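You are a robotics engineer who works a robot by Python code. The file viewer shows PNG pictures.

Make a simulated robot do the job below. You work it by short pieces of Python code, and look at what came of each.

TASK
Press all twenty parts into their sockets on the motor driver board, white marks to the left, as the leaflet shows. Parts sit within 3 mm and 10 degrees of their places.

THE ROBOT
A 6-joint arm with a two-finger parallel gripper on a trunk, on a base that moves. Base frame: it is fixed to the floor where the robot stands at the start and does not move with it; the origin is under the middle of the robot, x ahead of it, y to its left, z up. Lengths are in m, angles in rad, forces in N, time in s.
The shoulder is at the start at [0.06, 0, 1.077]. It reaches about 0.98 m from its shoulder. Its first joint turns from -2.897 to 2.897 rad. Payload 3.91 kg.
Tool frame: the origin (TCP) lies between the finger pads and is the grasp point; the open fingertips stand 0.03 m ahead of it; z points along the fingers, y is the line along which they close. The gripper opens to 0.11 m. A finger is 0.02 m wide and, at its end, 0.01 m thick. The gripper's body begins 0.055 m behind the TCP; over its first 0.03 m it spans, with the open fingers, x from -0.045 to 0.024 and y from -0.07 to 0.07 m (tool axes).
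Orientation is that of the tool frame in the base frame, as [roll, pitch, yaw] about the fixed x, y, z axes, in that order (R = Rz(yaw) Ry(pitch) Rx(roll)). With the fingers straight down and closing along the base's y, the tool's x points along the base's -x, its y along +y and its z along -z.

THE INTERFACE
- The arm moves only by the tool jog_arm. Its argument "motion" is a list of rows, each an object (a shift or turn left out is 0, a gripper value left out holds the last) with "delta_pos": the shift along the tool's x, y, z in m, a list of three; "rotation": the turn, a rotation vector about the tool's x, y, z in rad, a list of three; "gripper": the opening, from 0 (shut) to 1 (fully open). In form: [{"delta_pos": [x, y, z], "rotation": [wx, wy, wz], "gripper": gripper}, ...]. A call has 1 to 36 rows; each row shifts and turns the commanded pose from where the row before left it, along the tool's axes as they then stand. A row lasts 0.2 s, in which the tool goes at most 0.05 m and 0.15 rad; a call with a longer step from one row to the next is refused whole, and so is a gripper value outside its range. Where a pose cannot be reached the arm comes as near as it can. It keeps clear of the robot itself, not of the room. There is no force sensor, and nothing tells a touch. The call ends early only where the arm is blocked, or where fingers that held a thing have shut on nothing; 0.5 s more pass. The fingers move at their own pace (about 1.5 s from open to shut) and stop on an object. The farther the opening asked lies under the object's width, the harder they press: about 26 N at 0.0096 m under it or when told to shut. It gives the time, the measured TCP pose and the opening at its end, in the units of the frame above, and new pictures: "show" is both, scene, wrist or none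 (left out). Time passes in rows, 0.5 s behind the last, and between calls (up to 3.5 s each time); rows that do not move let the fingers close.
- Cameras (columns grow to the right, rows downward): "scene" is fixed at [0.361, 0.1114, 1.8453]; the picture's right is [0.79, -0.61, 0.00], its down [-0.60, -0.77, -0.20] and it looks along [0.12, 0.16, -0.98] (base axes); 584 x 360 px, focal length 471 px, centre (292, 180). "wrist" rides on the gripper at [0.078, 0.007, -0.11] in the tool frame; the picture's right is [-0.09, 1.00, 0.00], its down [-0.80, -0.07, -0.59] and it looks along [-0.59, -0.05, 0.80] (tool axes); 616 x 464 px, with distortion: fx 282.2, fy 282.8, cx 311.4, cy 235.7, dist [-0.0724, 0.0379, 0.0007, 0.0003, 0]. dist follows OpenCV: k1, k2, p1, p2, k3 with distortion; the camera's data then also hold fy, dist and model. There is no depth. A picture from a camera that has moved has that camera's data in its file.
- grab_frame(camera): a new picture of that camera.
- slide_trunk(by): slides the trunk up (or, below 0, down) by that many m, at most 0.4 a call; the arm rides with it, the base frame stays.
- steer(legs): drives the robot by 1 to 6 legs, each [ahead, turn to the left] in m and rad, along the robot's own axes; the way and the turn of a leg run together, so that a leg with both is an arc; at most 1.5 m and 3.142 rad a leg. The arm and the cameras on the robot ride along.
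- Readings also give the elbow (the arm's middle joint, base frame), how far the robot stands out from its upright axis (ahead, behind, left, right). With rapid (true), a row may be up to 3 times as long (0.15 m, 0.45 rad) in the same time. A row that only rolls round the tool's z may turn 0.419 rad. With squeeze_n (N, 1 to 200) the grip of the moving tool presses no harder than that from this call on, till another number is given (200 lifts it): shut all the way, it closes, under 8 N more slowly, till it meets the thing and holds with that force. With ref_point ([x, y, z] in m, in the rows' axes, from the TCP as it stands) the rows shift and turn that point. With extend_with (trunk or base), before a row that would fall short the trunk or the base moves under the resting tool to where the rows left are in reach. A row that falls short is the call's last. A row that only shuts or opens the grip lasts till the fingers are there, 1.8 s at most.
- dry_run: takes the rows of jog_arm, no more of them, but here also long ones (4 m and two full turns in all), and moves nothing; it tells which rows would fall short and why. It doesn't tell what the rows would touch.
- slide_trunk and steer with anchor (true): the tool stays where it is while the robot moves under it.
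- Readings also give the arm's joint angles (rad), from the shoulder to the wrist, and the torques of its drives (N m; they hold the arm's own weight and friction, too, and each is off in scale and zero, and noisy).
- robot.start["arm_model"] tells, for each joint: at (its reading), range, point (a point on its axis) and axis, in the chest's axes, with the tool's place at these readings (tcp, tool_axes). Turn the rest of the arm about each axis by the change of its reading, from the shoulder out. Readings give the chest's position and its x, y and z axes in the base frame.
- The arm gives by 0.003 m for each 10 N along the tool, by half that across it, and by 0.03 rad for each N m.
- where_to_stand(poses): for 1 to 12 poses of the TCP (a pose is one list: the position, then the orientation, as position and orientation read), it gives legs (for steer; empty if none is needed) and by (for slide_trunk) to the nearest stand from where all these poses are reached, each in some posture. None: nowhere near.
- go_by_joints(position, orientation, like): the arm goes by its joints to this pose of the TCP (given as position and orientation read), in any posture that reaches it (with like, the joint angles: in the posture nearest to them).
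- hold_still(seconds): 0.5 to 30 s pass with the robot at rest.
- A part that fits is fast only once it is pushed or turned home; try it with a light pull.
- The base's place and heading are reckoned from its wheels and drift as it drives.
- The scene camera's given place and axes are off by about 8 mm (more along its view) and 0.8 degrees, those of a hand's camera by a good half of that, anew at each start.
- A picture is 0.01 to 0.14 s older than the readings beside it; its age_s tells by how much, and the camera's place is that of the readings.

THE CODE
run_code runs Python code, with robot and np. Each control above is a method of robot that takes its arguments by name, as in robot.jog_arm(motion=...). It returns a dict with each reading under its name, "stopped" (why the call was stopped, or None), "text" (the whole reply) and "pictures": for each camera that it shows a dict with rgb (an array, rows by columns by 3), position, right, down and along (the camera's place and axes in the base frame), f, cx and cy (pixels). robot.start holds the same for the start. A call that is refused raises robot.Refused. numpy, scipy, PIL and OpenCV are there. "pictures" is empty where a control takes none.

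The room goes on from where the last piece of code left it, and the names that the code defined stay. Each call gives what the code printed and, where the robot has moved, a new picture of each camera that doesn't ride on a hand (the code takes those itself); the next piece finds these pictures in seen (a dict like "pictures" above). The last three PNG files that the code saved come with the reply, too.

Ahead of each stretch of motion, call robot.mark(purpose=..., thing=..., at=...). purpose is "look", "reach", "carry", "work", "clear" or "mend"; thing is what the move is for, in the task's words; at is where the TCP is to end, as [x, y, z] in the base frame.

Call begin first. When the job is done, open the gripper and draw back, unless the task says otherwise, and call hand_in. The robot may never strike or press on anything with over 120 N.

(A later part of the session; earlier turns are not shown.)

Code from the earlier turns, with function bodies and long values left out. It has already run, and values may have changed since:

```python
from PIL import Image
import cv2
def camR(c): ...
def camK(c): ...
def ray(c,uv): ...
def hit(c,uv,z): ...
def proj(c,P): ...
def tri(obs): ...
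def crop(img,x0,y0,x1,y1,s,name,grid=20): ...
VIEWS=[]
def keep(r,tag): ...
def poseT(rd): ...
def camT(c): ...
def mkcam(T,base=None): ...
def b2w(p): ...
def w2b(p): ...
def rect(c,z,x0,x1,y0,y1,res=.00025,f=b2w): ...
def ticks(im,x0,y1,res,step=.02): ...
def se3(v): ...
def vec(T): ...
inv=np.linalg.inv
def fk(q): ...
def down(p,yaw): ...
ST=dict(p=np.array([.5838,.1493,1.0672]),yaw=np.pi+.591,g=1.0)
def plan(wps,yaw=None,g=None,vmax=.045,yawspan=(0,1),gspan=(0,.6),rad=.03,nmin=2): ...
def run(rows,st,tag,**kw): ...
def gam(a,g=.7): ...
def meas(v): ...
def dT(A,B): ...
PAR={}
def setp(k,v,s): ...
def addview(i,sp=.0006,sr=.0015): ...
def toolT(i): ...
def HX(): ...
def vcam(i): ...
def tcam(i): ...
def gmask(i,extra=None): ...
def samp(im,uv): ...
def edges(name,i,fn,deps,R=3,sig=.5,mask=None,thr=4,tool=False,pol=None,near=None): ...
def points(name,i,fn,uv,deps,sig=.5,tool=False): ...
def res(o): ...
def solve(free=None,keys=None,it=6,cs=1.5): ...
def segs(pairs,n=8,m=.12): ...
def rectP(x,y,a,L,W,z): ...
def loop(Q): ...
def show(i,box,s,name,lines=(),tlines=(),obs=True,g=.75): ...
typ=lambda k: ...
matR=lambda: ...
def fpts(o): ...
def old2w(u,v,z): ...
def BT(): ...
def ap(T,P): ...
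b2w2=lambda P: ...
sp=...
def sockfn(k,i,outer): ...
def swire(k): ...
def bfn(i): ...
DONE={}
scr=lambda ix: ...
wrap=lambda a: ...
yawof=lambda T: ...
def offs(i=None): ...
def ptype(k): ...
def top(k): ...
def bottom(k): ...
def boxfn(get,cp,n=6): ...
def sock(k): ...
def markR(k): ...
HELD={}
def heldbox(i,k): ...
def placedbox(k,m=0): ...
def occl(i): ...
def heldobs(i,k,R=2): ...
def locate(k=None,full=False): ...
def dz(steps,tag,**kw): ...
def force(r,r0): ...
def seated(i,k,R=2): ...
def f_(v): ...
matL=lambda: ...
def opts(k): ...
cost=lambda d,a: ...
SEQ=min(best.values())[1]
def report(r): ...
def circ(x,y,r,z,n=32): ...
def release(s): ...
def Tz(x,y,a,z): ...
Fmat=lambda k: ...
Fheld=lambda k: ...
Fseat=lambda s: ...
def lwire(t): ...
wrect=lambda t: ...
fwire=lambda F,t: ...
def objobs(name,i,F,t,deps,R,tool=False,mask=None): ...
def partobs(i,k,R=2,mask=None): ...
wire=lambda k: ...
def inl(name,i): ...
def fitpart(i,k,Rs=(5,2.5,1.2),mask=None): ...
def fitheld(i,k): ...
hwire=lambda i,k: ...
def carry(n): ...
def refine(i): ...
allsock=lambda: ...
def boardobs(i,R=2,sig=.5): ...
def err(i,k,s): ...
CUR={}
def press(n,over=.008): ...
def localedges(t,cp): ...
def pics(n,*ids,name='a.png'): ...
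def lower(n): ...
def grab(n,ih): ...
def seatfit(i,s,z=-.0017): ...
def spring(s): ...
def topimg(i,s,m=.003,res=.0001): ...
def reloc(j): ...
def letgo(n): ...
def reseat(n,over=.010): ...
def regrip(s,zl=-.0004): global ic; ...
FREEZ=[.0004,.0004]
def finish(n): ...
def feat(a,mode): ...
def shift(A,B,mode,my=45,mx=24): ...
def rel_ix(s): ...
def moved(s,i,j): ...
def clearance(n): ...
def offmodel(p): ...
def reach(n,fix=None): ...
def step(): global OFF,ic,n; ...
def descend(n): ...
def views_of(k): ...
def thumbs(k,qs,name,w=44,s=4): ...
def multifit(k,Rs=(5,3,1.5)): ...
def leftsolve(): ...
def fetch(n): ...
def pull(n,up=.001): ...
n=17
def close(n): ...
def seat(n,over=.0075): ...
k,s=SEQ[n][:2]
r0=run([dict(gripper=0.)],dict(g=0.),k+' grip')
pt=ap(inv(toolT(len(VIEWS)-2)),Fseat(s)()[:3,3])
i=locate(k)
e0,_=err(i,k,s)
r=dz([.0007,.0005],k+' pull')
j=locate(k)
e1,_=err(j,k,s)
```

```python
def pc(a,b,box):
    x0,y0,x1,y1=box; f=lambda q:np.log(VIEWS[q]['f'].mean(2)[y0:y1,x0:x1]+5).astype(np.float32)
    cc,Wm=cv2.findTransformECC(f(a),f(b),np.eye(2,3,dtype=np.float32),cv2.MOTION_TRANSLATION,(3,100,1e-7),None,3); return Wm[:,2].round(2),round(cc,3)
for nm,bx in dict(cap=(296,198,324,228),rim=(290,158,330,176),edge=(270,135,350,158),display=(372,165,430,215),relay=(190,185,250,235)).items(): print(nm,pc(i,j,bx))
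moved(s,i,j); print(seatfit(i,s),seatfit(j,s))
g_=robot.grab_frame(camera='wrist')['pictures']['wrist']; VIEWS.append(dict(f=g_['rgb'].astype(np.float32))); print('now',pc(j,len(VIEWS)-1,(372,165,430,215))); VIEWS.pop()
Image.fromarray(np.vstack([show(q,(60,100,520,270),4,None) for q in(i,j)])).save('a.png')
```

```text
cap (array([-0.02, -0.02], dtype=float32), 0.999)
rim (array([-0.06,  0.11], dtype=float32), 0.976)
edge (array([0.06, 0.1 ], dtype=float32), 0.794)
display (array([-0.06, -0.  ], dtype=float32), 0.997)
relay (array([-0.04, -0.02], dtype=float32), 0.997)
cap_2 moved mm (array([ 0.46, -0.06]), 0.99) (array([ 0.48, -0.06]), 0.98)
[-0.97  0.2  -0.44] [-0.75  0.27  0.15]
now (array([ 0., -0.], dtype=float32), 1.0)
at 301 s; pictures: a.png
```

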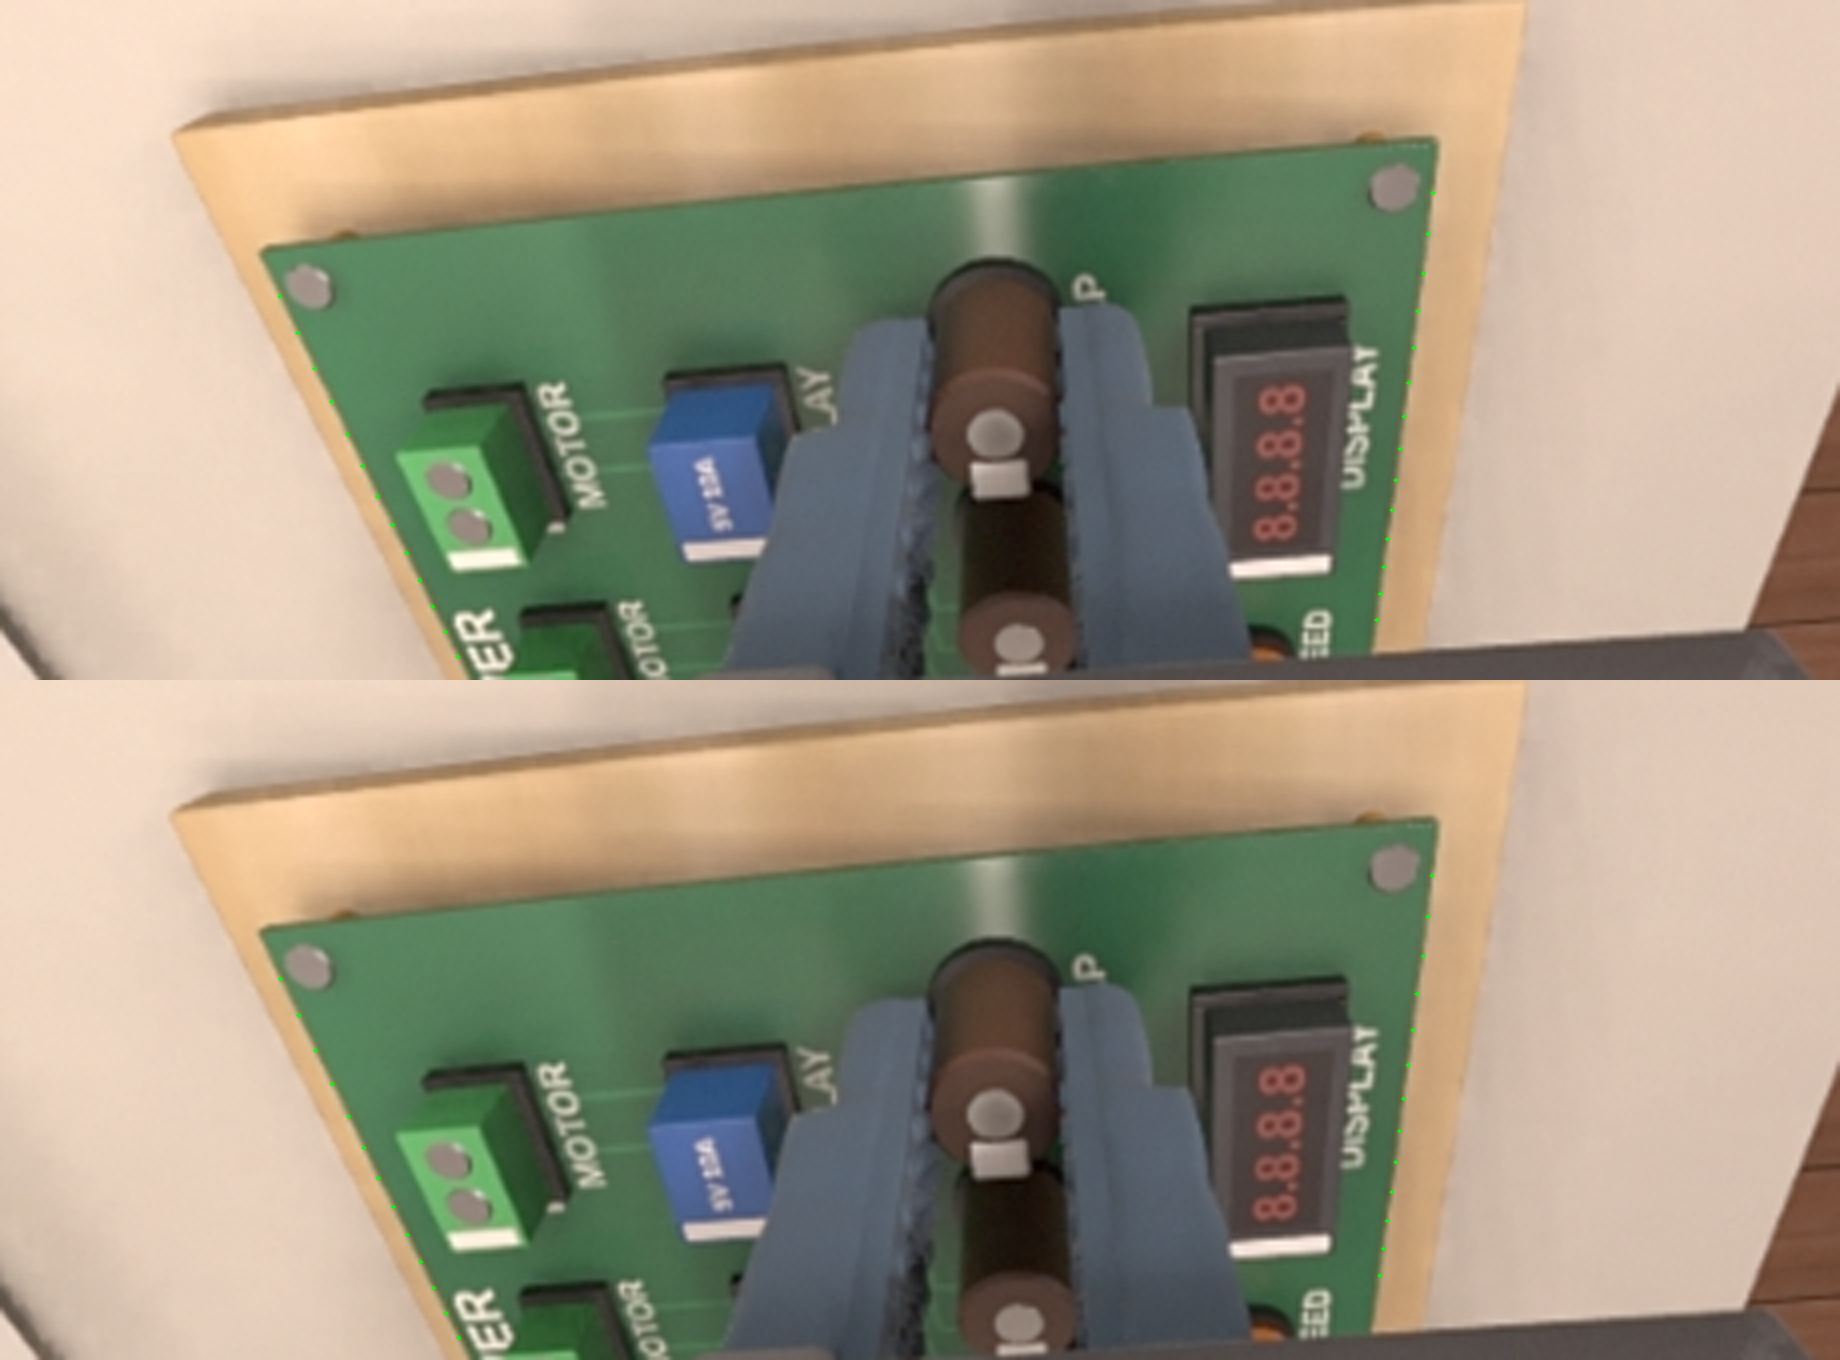

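```python
r=release('cap_2'); jr=len(VIEWS)-1
setp('scR',[.0032],.0005)
def screwobs(i,R):
    m=occl(i)
    for a_,(sx,sy) in enumerate([(1,-1),(1,1),(-1,1),(-1,-1)]):
        def fn(sx=sx,sy=sy):
            P=circ(sx*PAR['scr'][0],sy*PAR['scr'][1],PAR['scR'][0],PAR['scr'][2],20); T=np.roll(P,-1,0)-np.roll(P,1,0)
            return b2w2(P),(T/np.linalg.norm(T,axis=1,keepdims=True))@BT()[:3,:3].T
        edges('sc%d'%a_,i,fn,['B','scr','scR'],R,.35,m,pol=(1,0,1),thr=5)
def reloc2(q):
    addview(q)
    for R in(3,2,1.2,1.2): boardobs(q,R); screwobs(q,R); solve(['v%d'%q],it=4)
j1=rel_ix('cap_1'); j2=[q for q,v in enumerate(VIEWS) if v['tag']=='cap_2 released'][0]
DONE['cap_2']=j1-3; pb=placedbox
for q in(j1-1,j1,j2-1,j2,i,j,jr): reloc2(q)
DONE['cap_2']=j2
A=topimg(j,'cap_2')
for q,s_ in((i,'cap_2'),(j2-1,'cap_2'),(j2,'cap_2'),(jr,'cap_2'),(j1-1,'cap_1'),(j1,'cap_1')):
    B=topimg(q,s_); print(VIEWS[q]['tag'],shift(A,B,'c'),shift(A,B,'l'))
print('spring',(ap(toolT(jr),[0,0,.03])-ap(toolT(j),[0,0,.03]))*1e3)
for s_ in('term_1','term_3','term_5'):
    for d in(-1,0): reloc2(rel_ix(s_)+d)
for d in(-1,0):
    for s_ in('term_1','term_3'):
        A,B=topimg(rel_ix('term_5')+d,'term_5'),topimg(rel_ix(s_)+d,s_); print(s_,'against term_5',d,shift(A,B,'c'),shift(A,B,'l'))
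for q in(rel_ix('term_2'),rel_ix('term_4')): reloc2(q)
A,B=topimg(rel_ix('term_4'),'term_3'),topimg(rel_ix('term_2'),'term_1'); print('term_1 against term_3, from the left',shift(A,B,'c'),shift(A,B,'l'))
for a_,b_,c_ in(('term_2','term_1','rel_1'),('term_4','term_3','rel_3')): print(b_,seatfit(rel_ix(a_),b_),c_,seatfit(rel_ix(a_),c_),a_,seatfit(rel_ix(a_),a_))
```

```text
t 301.5 stop None open 0.0258 read-cmd [-1.6 -1.5  0.3] q7 -1.787
cap2 grip (array([-0.08,  0.06]), 0.99) (array([-0.14,  0.06]), 0.98)
cap2 pull (array([-0.26,  0.02]), 0.95) (array([-0.26, -0.02]), 0.88)
cap_2 released (array([-0.04,  0.04]), 0.95) (array([-0.06, -0.04]), 0.86)
cap_2 released (array([0.06, 0.04]), 0.95) (array([ 0.02, -0.06]), 0.88)
cap1 pull (array([ 0.18, -0.06]), 0.96) (array([ 0.14, -0.06]), 0.82)
cap_1 released (array([ 0.36, -0.16]), 0.96) (array([ 0.28, -0.22]), 0.84)
spring [ 0.9114 -0.5819  0.8167]
term_1 against term_5 -1 (array([0.02, 0.26]), 0.96) (array([-0.04,  0.16]), 0.72)
term_3 against term_5 -1 (array([0.14, 0.28]), 0.98) (array([0.14, 0.26]), 0.8)
term_1 against term_5 0 (array([-0.06,  0.08]), 0.98) (array([-0.2 ,  0.04]), 0.73)
term_3 against term_5 0 (array([0.26, 0.14]), 0.98) (array([0.16, 0.16]), 0.76)
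term_1 against term_3, from the left (array([-0.04, -0.14]), 0.95) (array([ 0.02, -0.04]), 0.88)
term_1 [-0.08  0.03  1.18] rel_1 [-0.16 -0.36  0.4 ] term_2 [ 0.28 -0.4  -1.9 ]
term_3 [-0.05  0.06  0.5 ] rel_3 [-0.11 -0.28  0.52] term_4 [ 0.19 -0.48 -1.92]
at 302 s; pictures: scene
```

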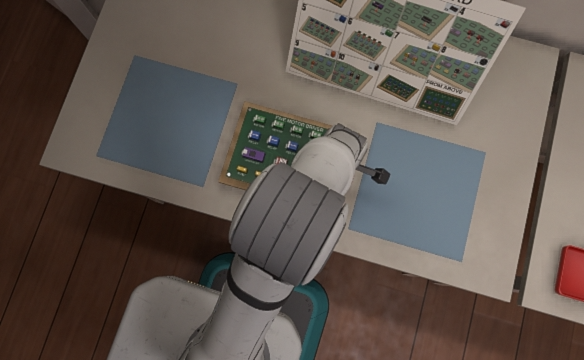

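```python
n=17; k,s=SEQ[n][:2]; tip=ap(toolT(jr),[0,0,.03]); d=sock('cap_1')-tip; d[2]=.001
robot.mark(purpose='work',thing='capacitor',at=(tip+d+[0,0,.03]).tolist())
rows,st=plan([ST['p']+d],vmax=.012); r=run(rows,st,'cap1 again'); ia=len(VIEWS)-1; reloc2(ia)
pt=ap(inv(toolT(ia)),Fseat(s)()[:3,3]); print('in tool',pt*1e3); assert abs(pt[1])<.0016 and abs(pt[0])<.004
r0=run([dict(gripper=0.)],dict(g=0.),k+' grip'); setp('h'+k,[pt[0],0,np.pi,pt[2]],[.001,.0003,.1,.0005]); i=len(VIEWS)-1; HELD[i]=k; reloc2(i); e0,_=err(i,k,s)
r=dz([.0007,.0005],k+' pull'); j=len(VIEWS)-1; HELD[j]=k; reloc2(j); e1,_=err(j,k,s); print(force(r,r0))
sh=pc(i,j,(380,110,450,190)); print('background shift px',sh); CUR['ok']=np.abs(sh[0]).max()<.25 and e1[2]-e0[2]<.0003; print(CUR['ok'])
if CUR['ok']:
    r=release(s); jr=len(VIEWS)-1; reloc2(jr); print('spring',(ap(toolT(jr),[0,0,.03])-ap(toolT(j),[0,0,.03]))*1e3,force(VIEWS[j]['rd'],r)); moved(s,ia,jr); moved('cap_2',ia,jr)
Image.fromarray(np.hstack([show(q,(240,110,390,260),4,None,obs=False) for q in(ia,j,len(VIEWS)-1)])).save('a.png')
```

```text
t 302.7 stop None open 0.0258 read-cmd [-1.1 -0.9  0.9] q7 -1.709
in tool [-0.8469 -0.0198 47.7393]
t 303.4 stop None open 0.0166 read-cmd [-1.  -0.9  0.7] q7 -1.709
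  foot-socket mm [-0.82  0.08 -1.94] yaw -0.48 tilt [-2.  -1.9] offs [-0.25 -1.21  0.08]
t 304.0 stop None open 0.0166 read-cmd [-1.  -0.9 -0.5] q7 -1.707
  foot-socket mm [-0.81  0.05 -1.93] yaw -0.49 tilt [-1.3 -1.8] offs [-0.28 -1.23 -1.11]
[ 0.4  0.4 -5.2]
background shift px (array([ 0.  , -0.02], dtype=float32), 1.0)
True
t 304.8 stop None open 0.0255 read-cmd [-0.1 -0.8  0.7] q7 -1.707
spring [0.2014 0.1829 1.8687] [ 0.2  0.  -6.1]
cap_1 moved mm (array([-0.04, -0.08]), 0.97) (array([-0.04, -0.08]), 0.93)
cap_2 moved mm (array([-0.02, -0.04]), 0.99) (array([ 0.02, -0.06]), 0.97)
at 305 s; pictures: scene, a.png
```

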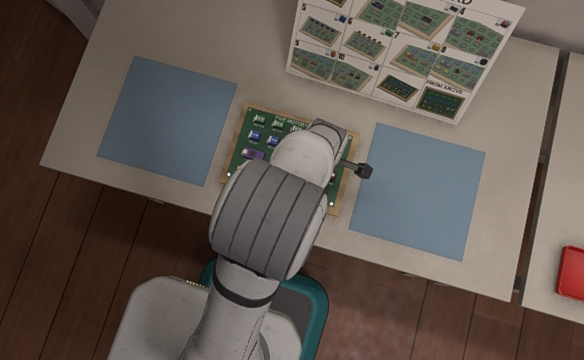

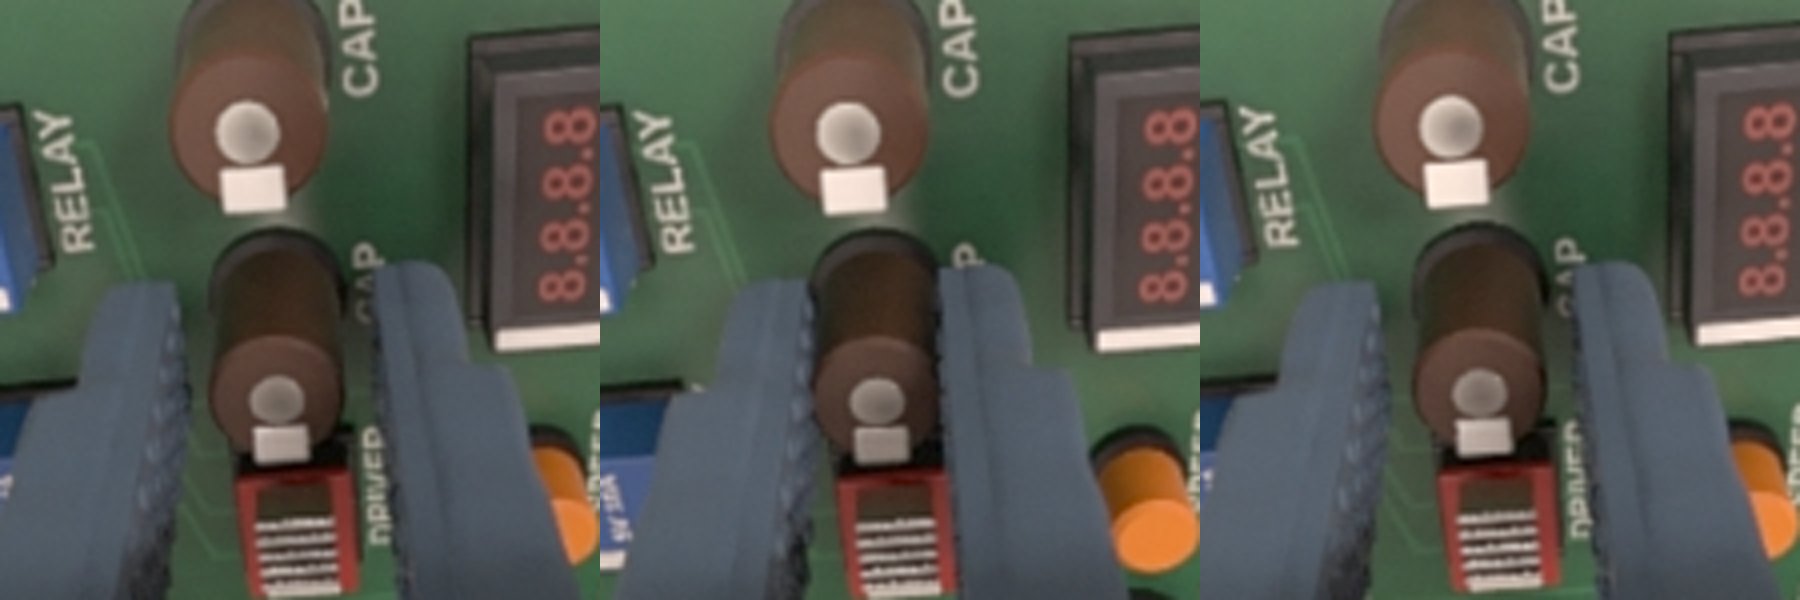

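```python
p_=ST['p']; q=b2w2([.135,-.02,0]); end=[q[0],q[1],1.10]
rows,st=plan([[p_[0],p_[1],.96],end],g=1.,gspan=(.45,1),rad=.04); print(robot.dry_run(motion=rows)['text'])
robot.mark(purpose='clear',thing='motor driver board',at=end)
r=run(rows,st,'end'); i=len(VIEWS)-1; reloc2(i)
Image.fromarray(gam(rect(vcam(i),.012,-.15,.15,-.105,.105,.0002,b2w2),.85)).save('a.png')
for s in sp: print(s,seatfit(i,s,-.0012))
crop(robot.grab_frame(camera='scene')['pictures']['scene']['rgb'],0,0,584,360,3,'b.png',0)
```

```text
every row is in reach
t 306.9 stop None open 0.1104 read-cmd [-1.6 -1.9  0. ] q7 -1.869
term_1 [-0.84  0.23  0.09]
term_2 [-0.66 -0.32 -0.76]
term_3 [-0.49 -0.09  0.17]
term_4 [-0.71 -0.05  0.32]
term_5 [-0.65 -0.15  0.29]
rel_1 [-0.93  0.42 -0.14]
rel_2 [-0.56  0.31 -0.33]
rel_3 [-0.53  0.06  0.33]
rel_4 [-0.51  0.14 -0.15]
rel_5 [-0.58  0.22  0.88]
ctrl [-2.21  0.2  -0.07]
drv_1 [-0.76 -1.96  2.83]
drv_2 [-0.76 -2.3   1.58]
cap_1 [-1.21  0.01  0.49]
cap_2 [-1.    0.08  0.93]
fuse_1 [-1.32 -0.27  0.79]
fuse_2 [-0.71 -0.47  0.52]
buz [-0.4   0.04 -0.  ]
led [-0.97 -0.09  0.01]
disp [-0.82 -1.05 -1.57]
at 307 s; pictures: scene, a.png, b.png
```

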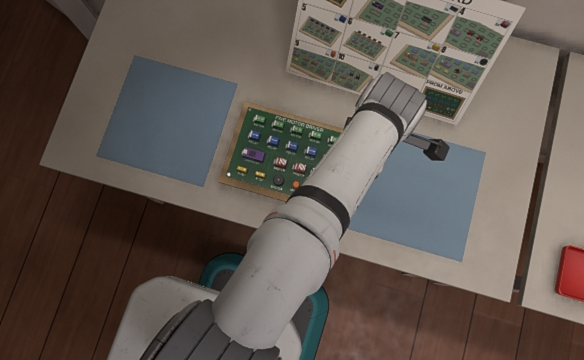

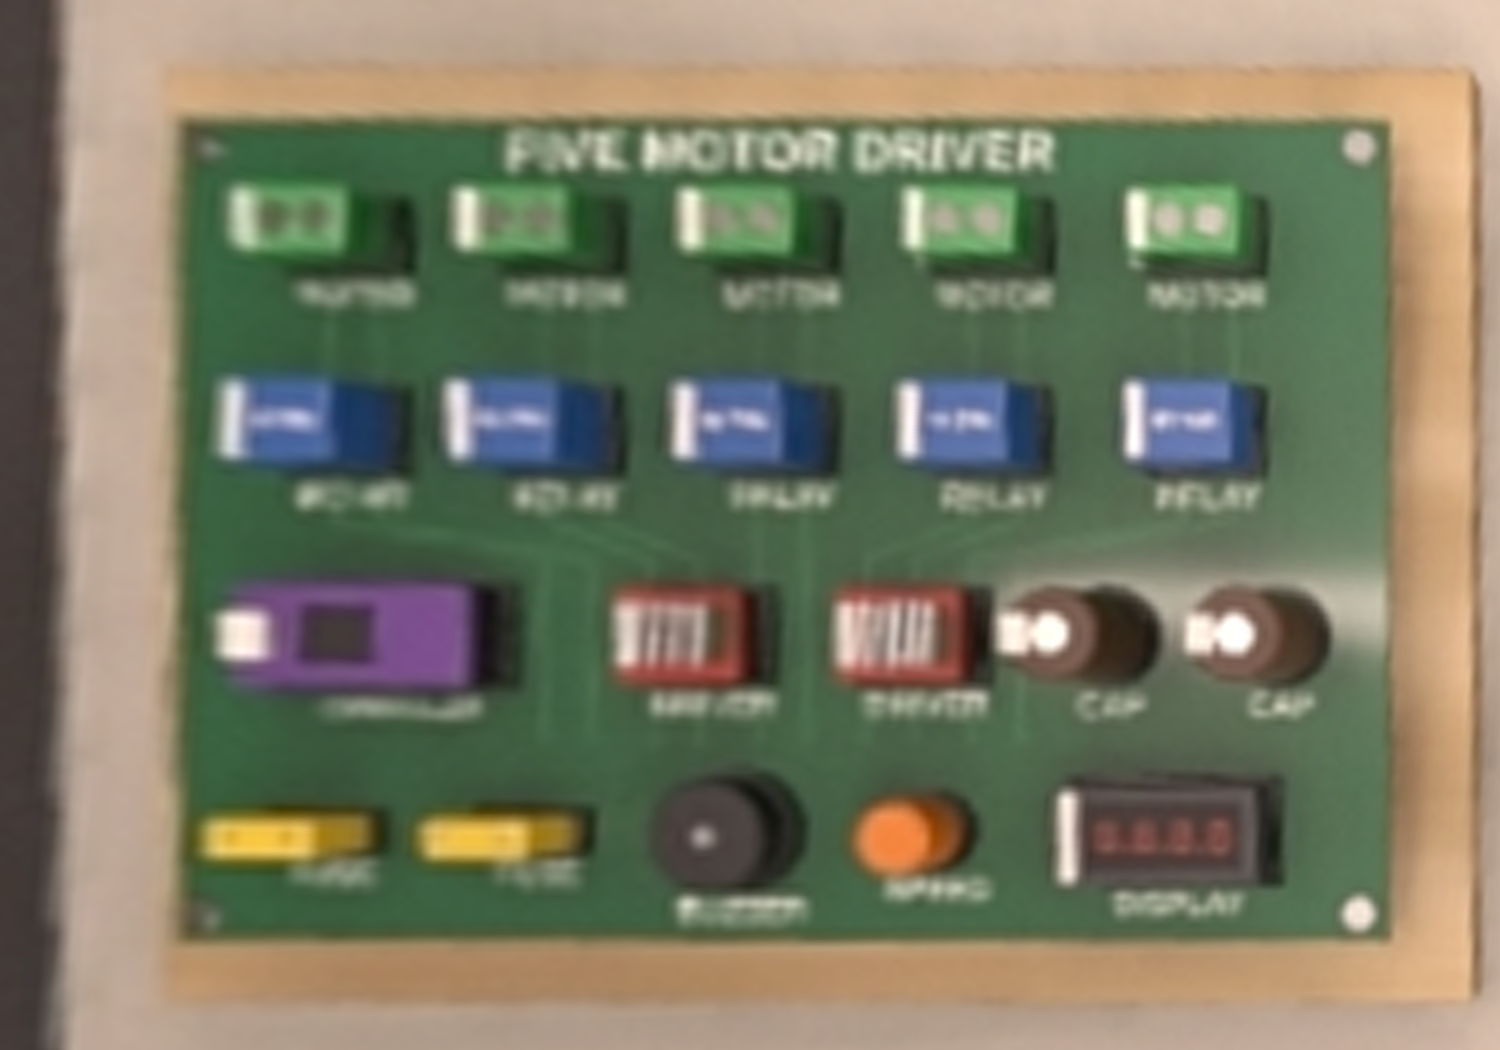

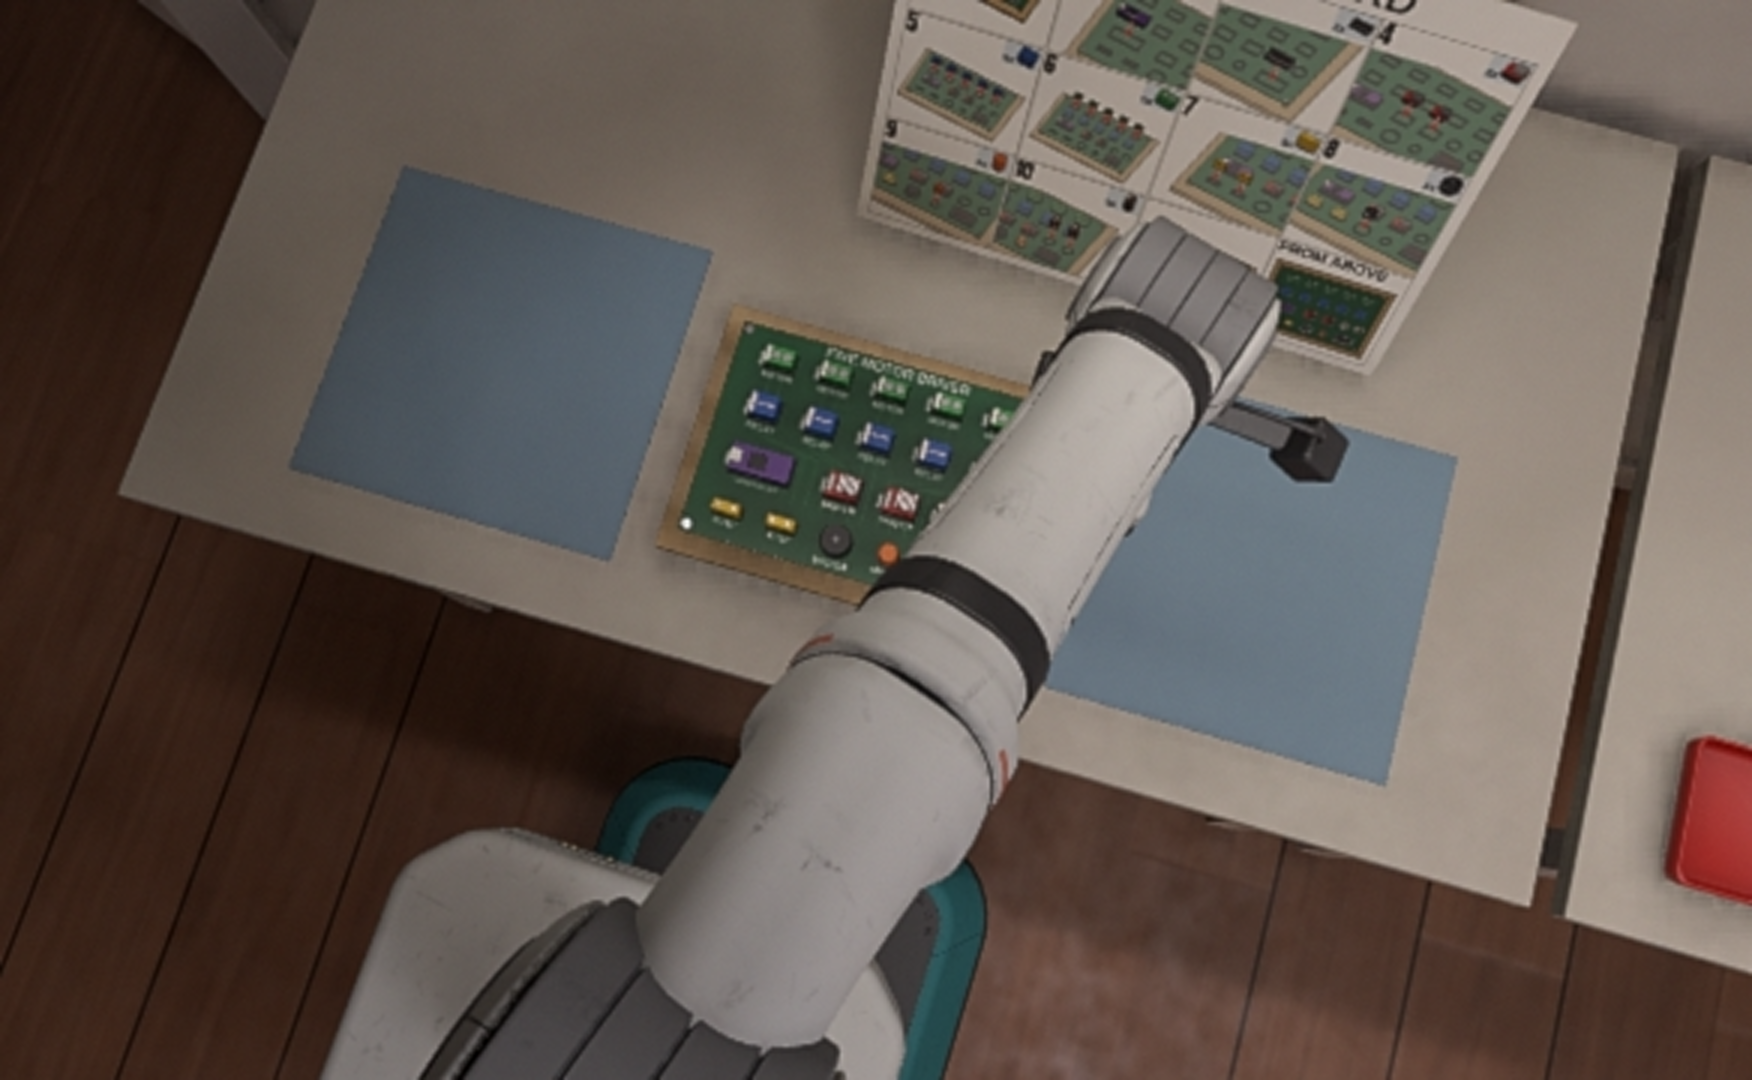

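```python
from PIL import Image
for cam in ("scene","wrist"):
    r = robot.grab_frame(camera=cam)
    im = Image.fromarray(np.asarray(r["pictures"][cam]["rgb"]).astype("uint8"))
    im = im.resize((im.width*2, im.height*2), Image.LANCZOS)
    im.save(f"final_{cam}.png")
print(r["text"][:1200])
```

```text
taken
at 307 s; pictures: final_scene.png, final_wrist.png
```

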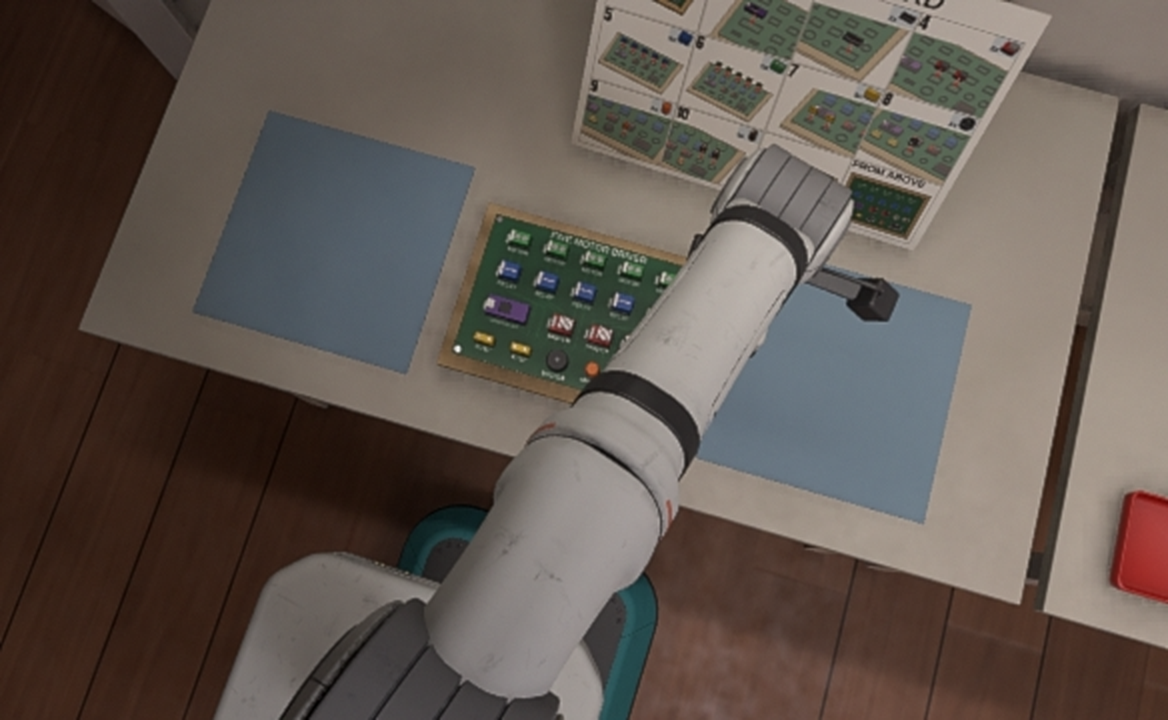

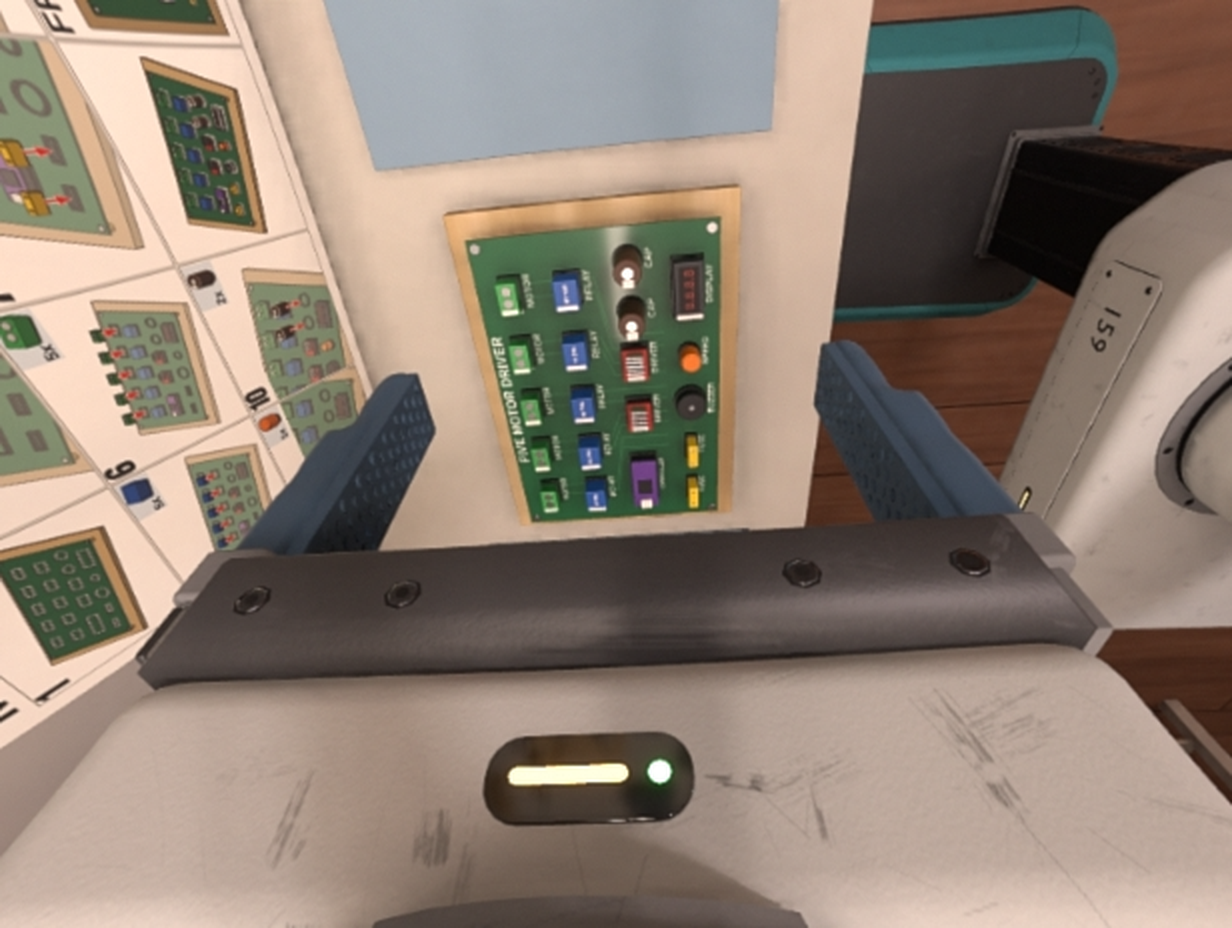

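Request:
hand_in()

```text
Handed in.
```

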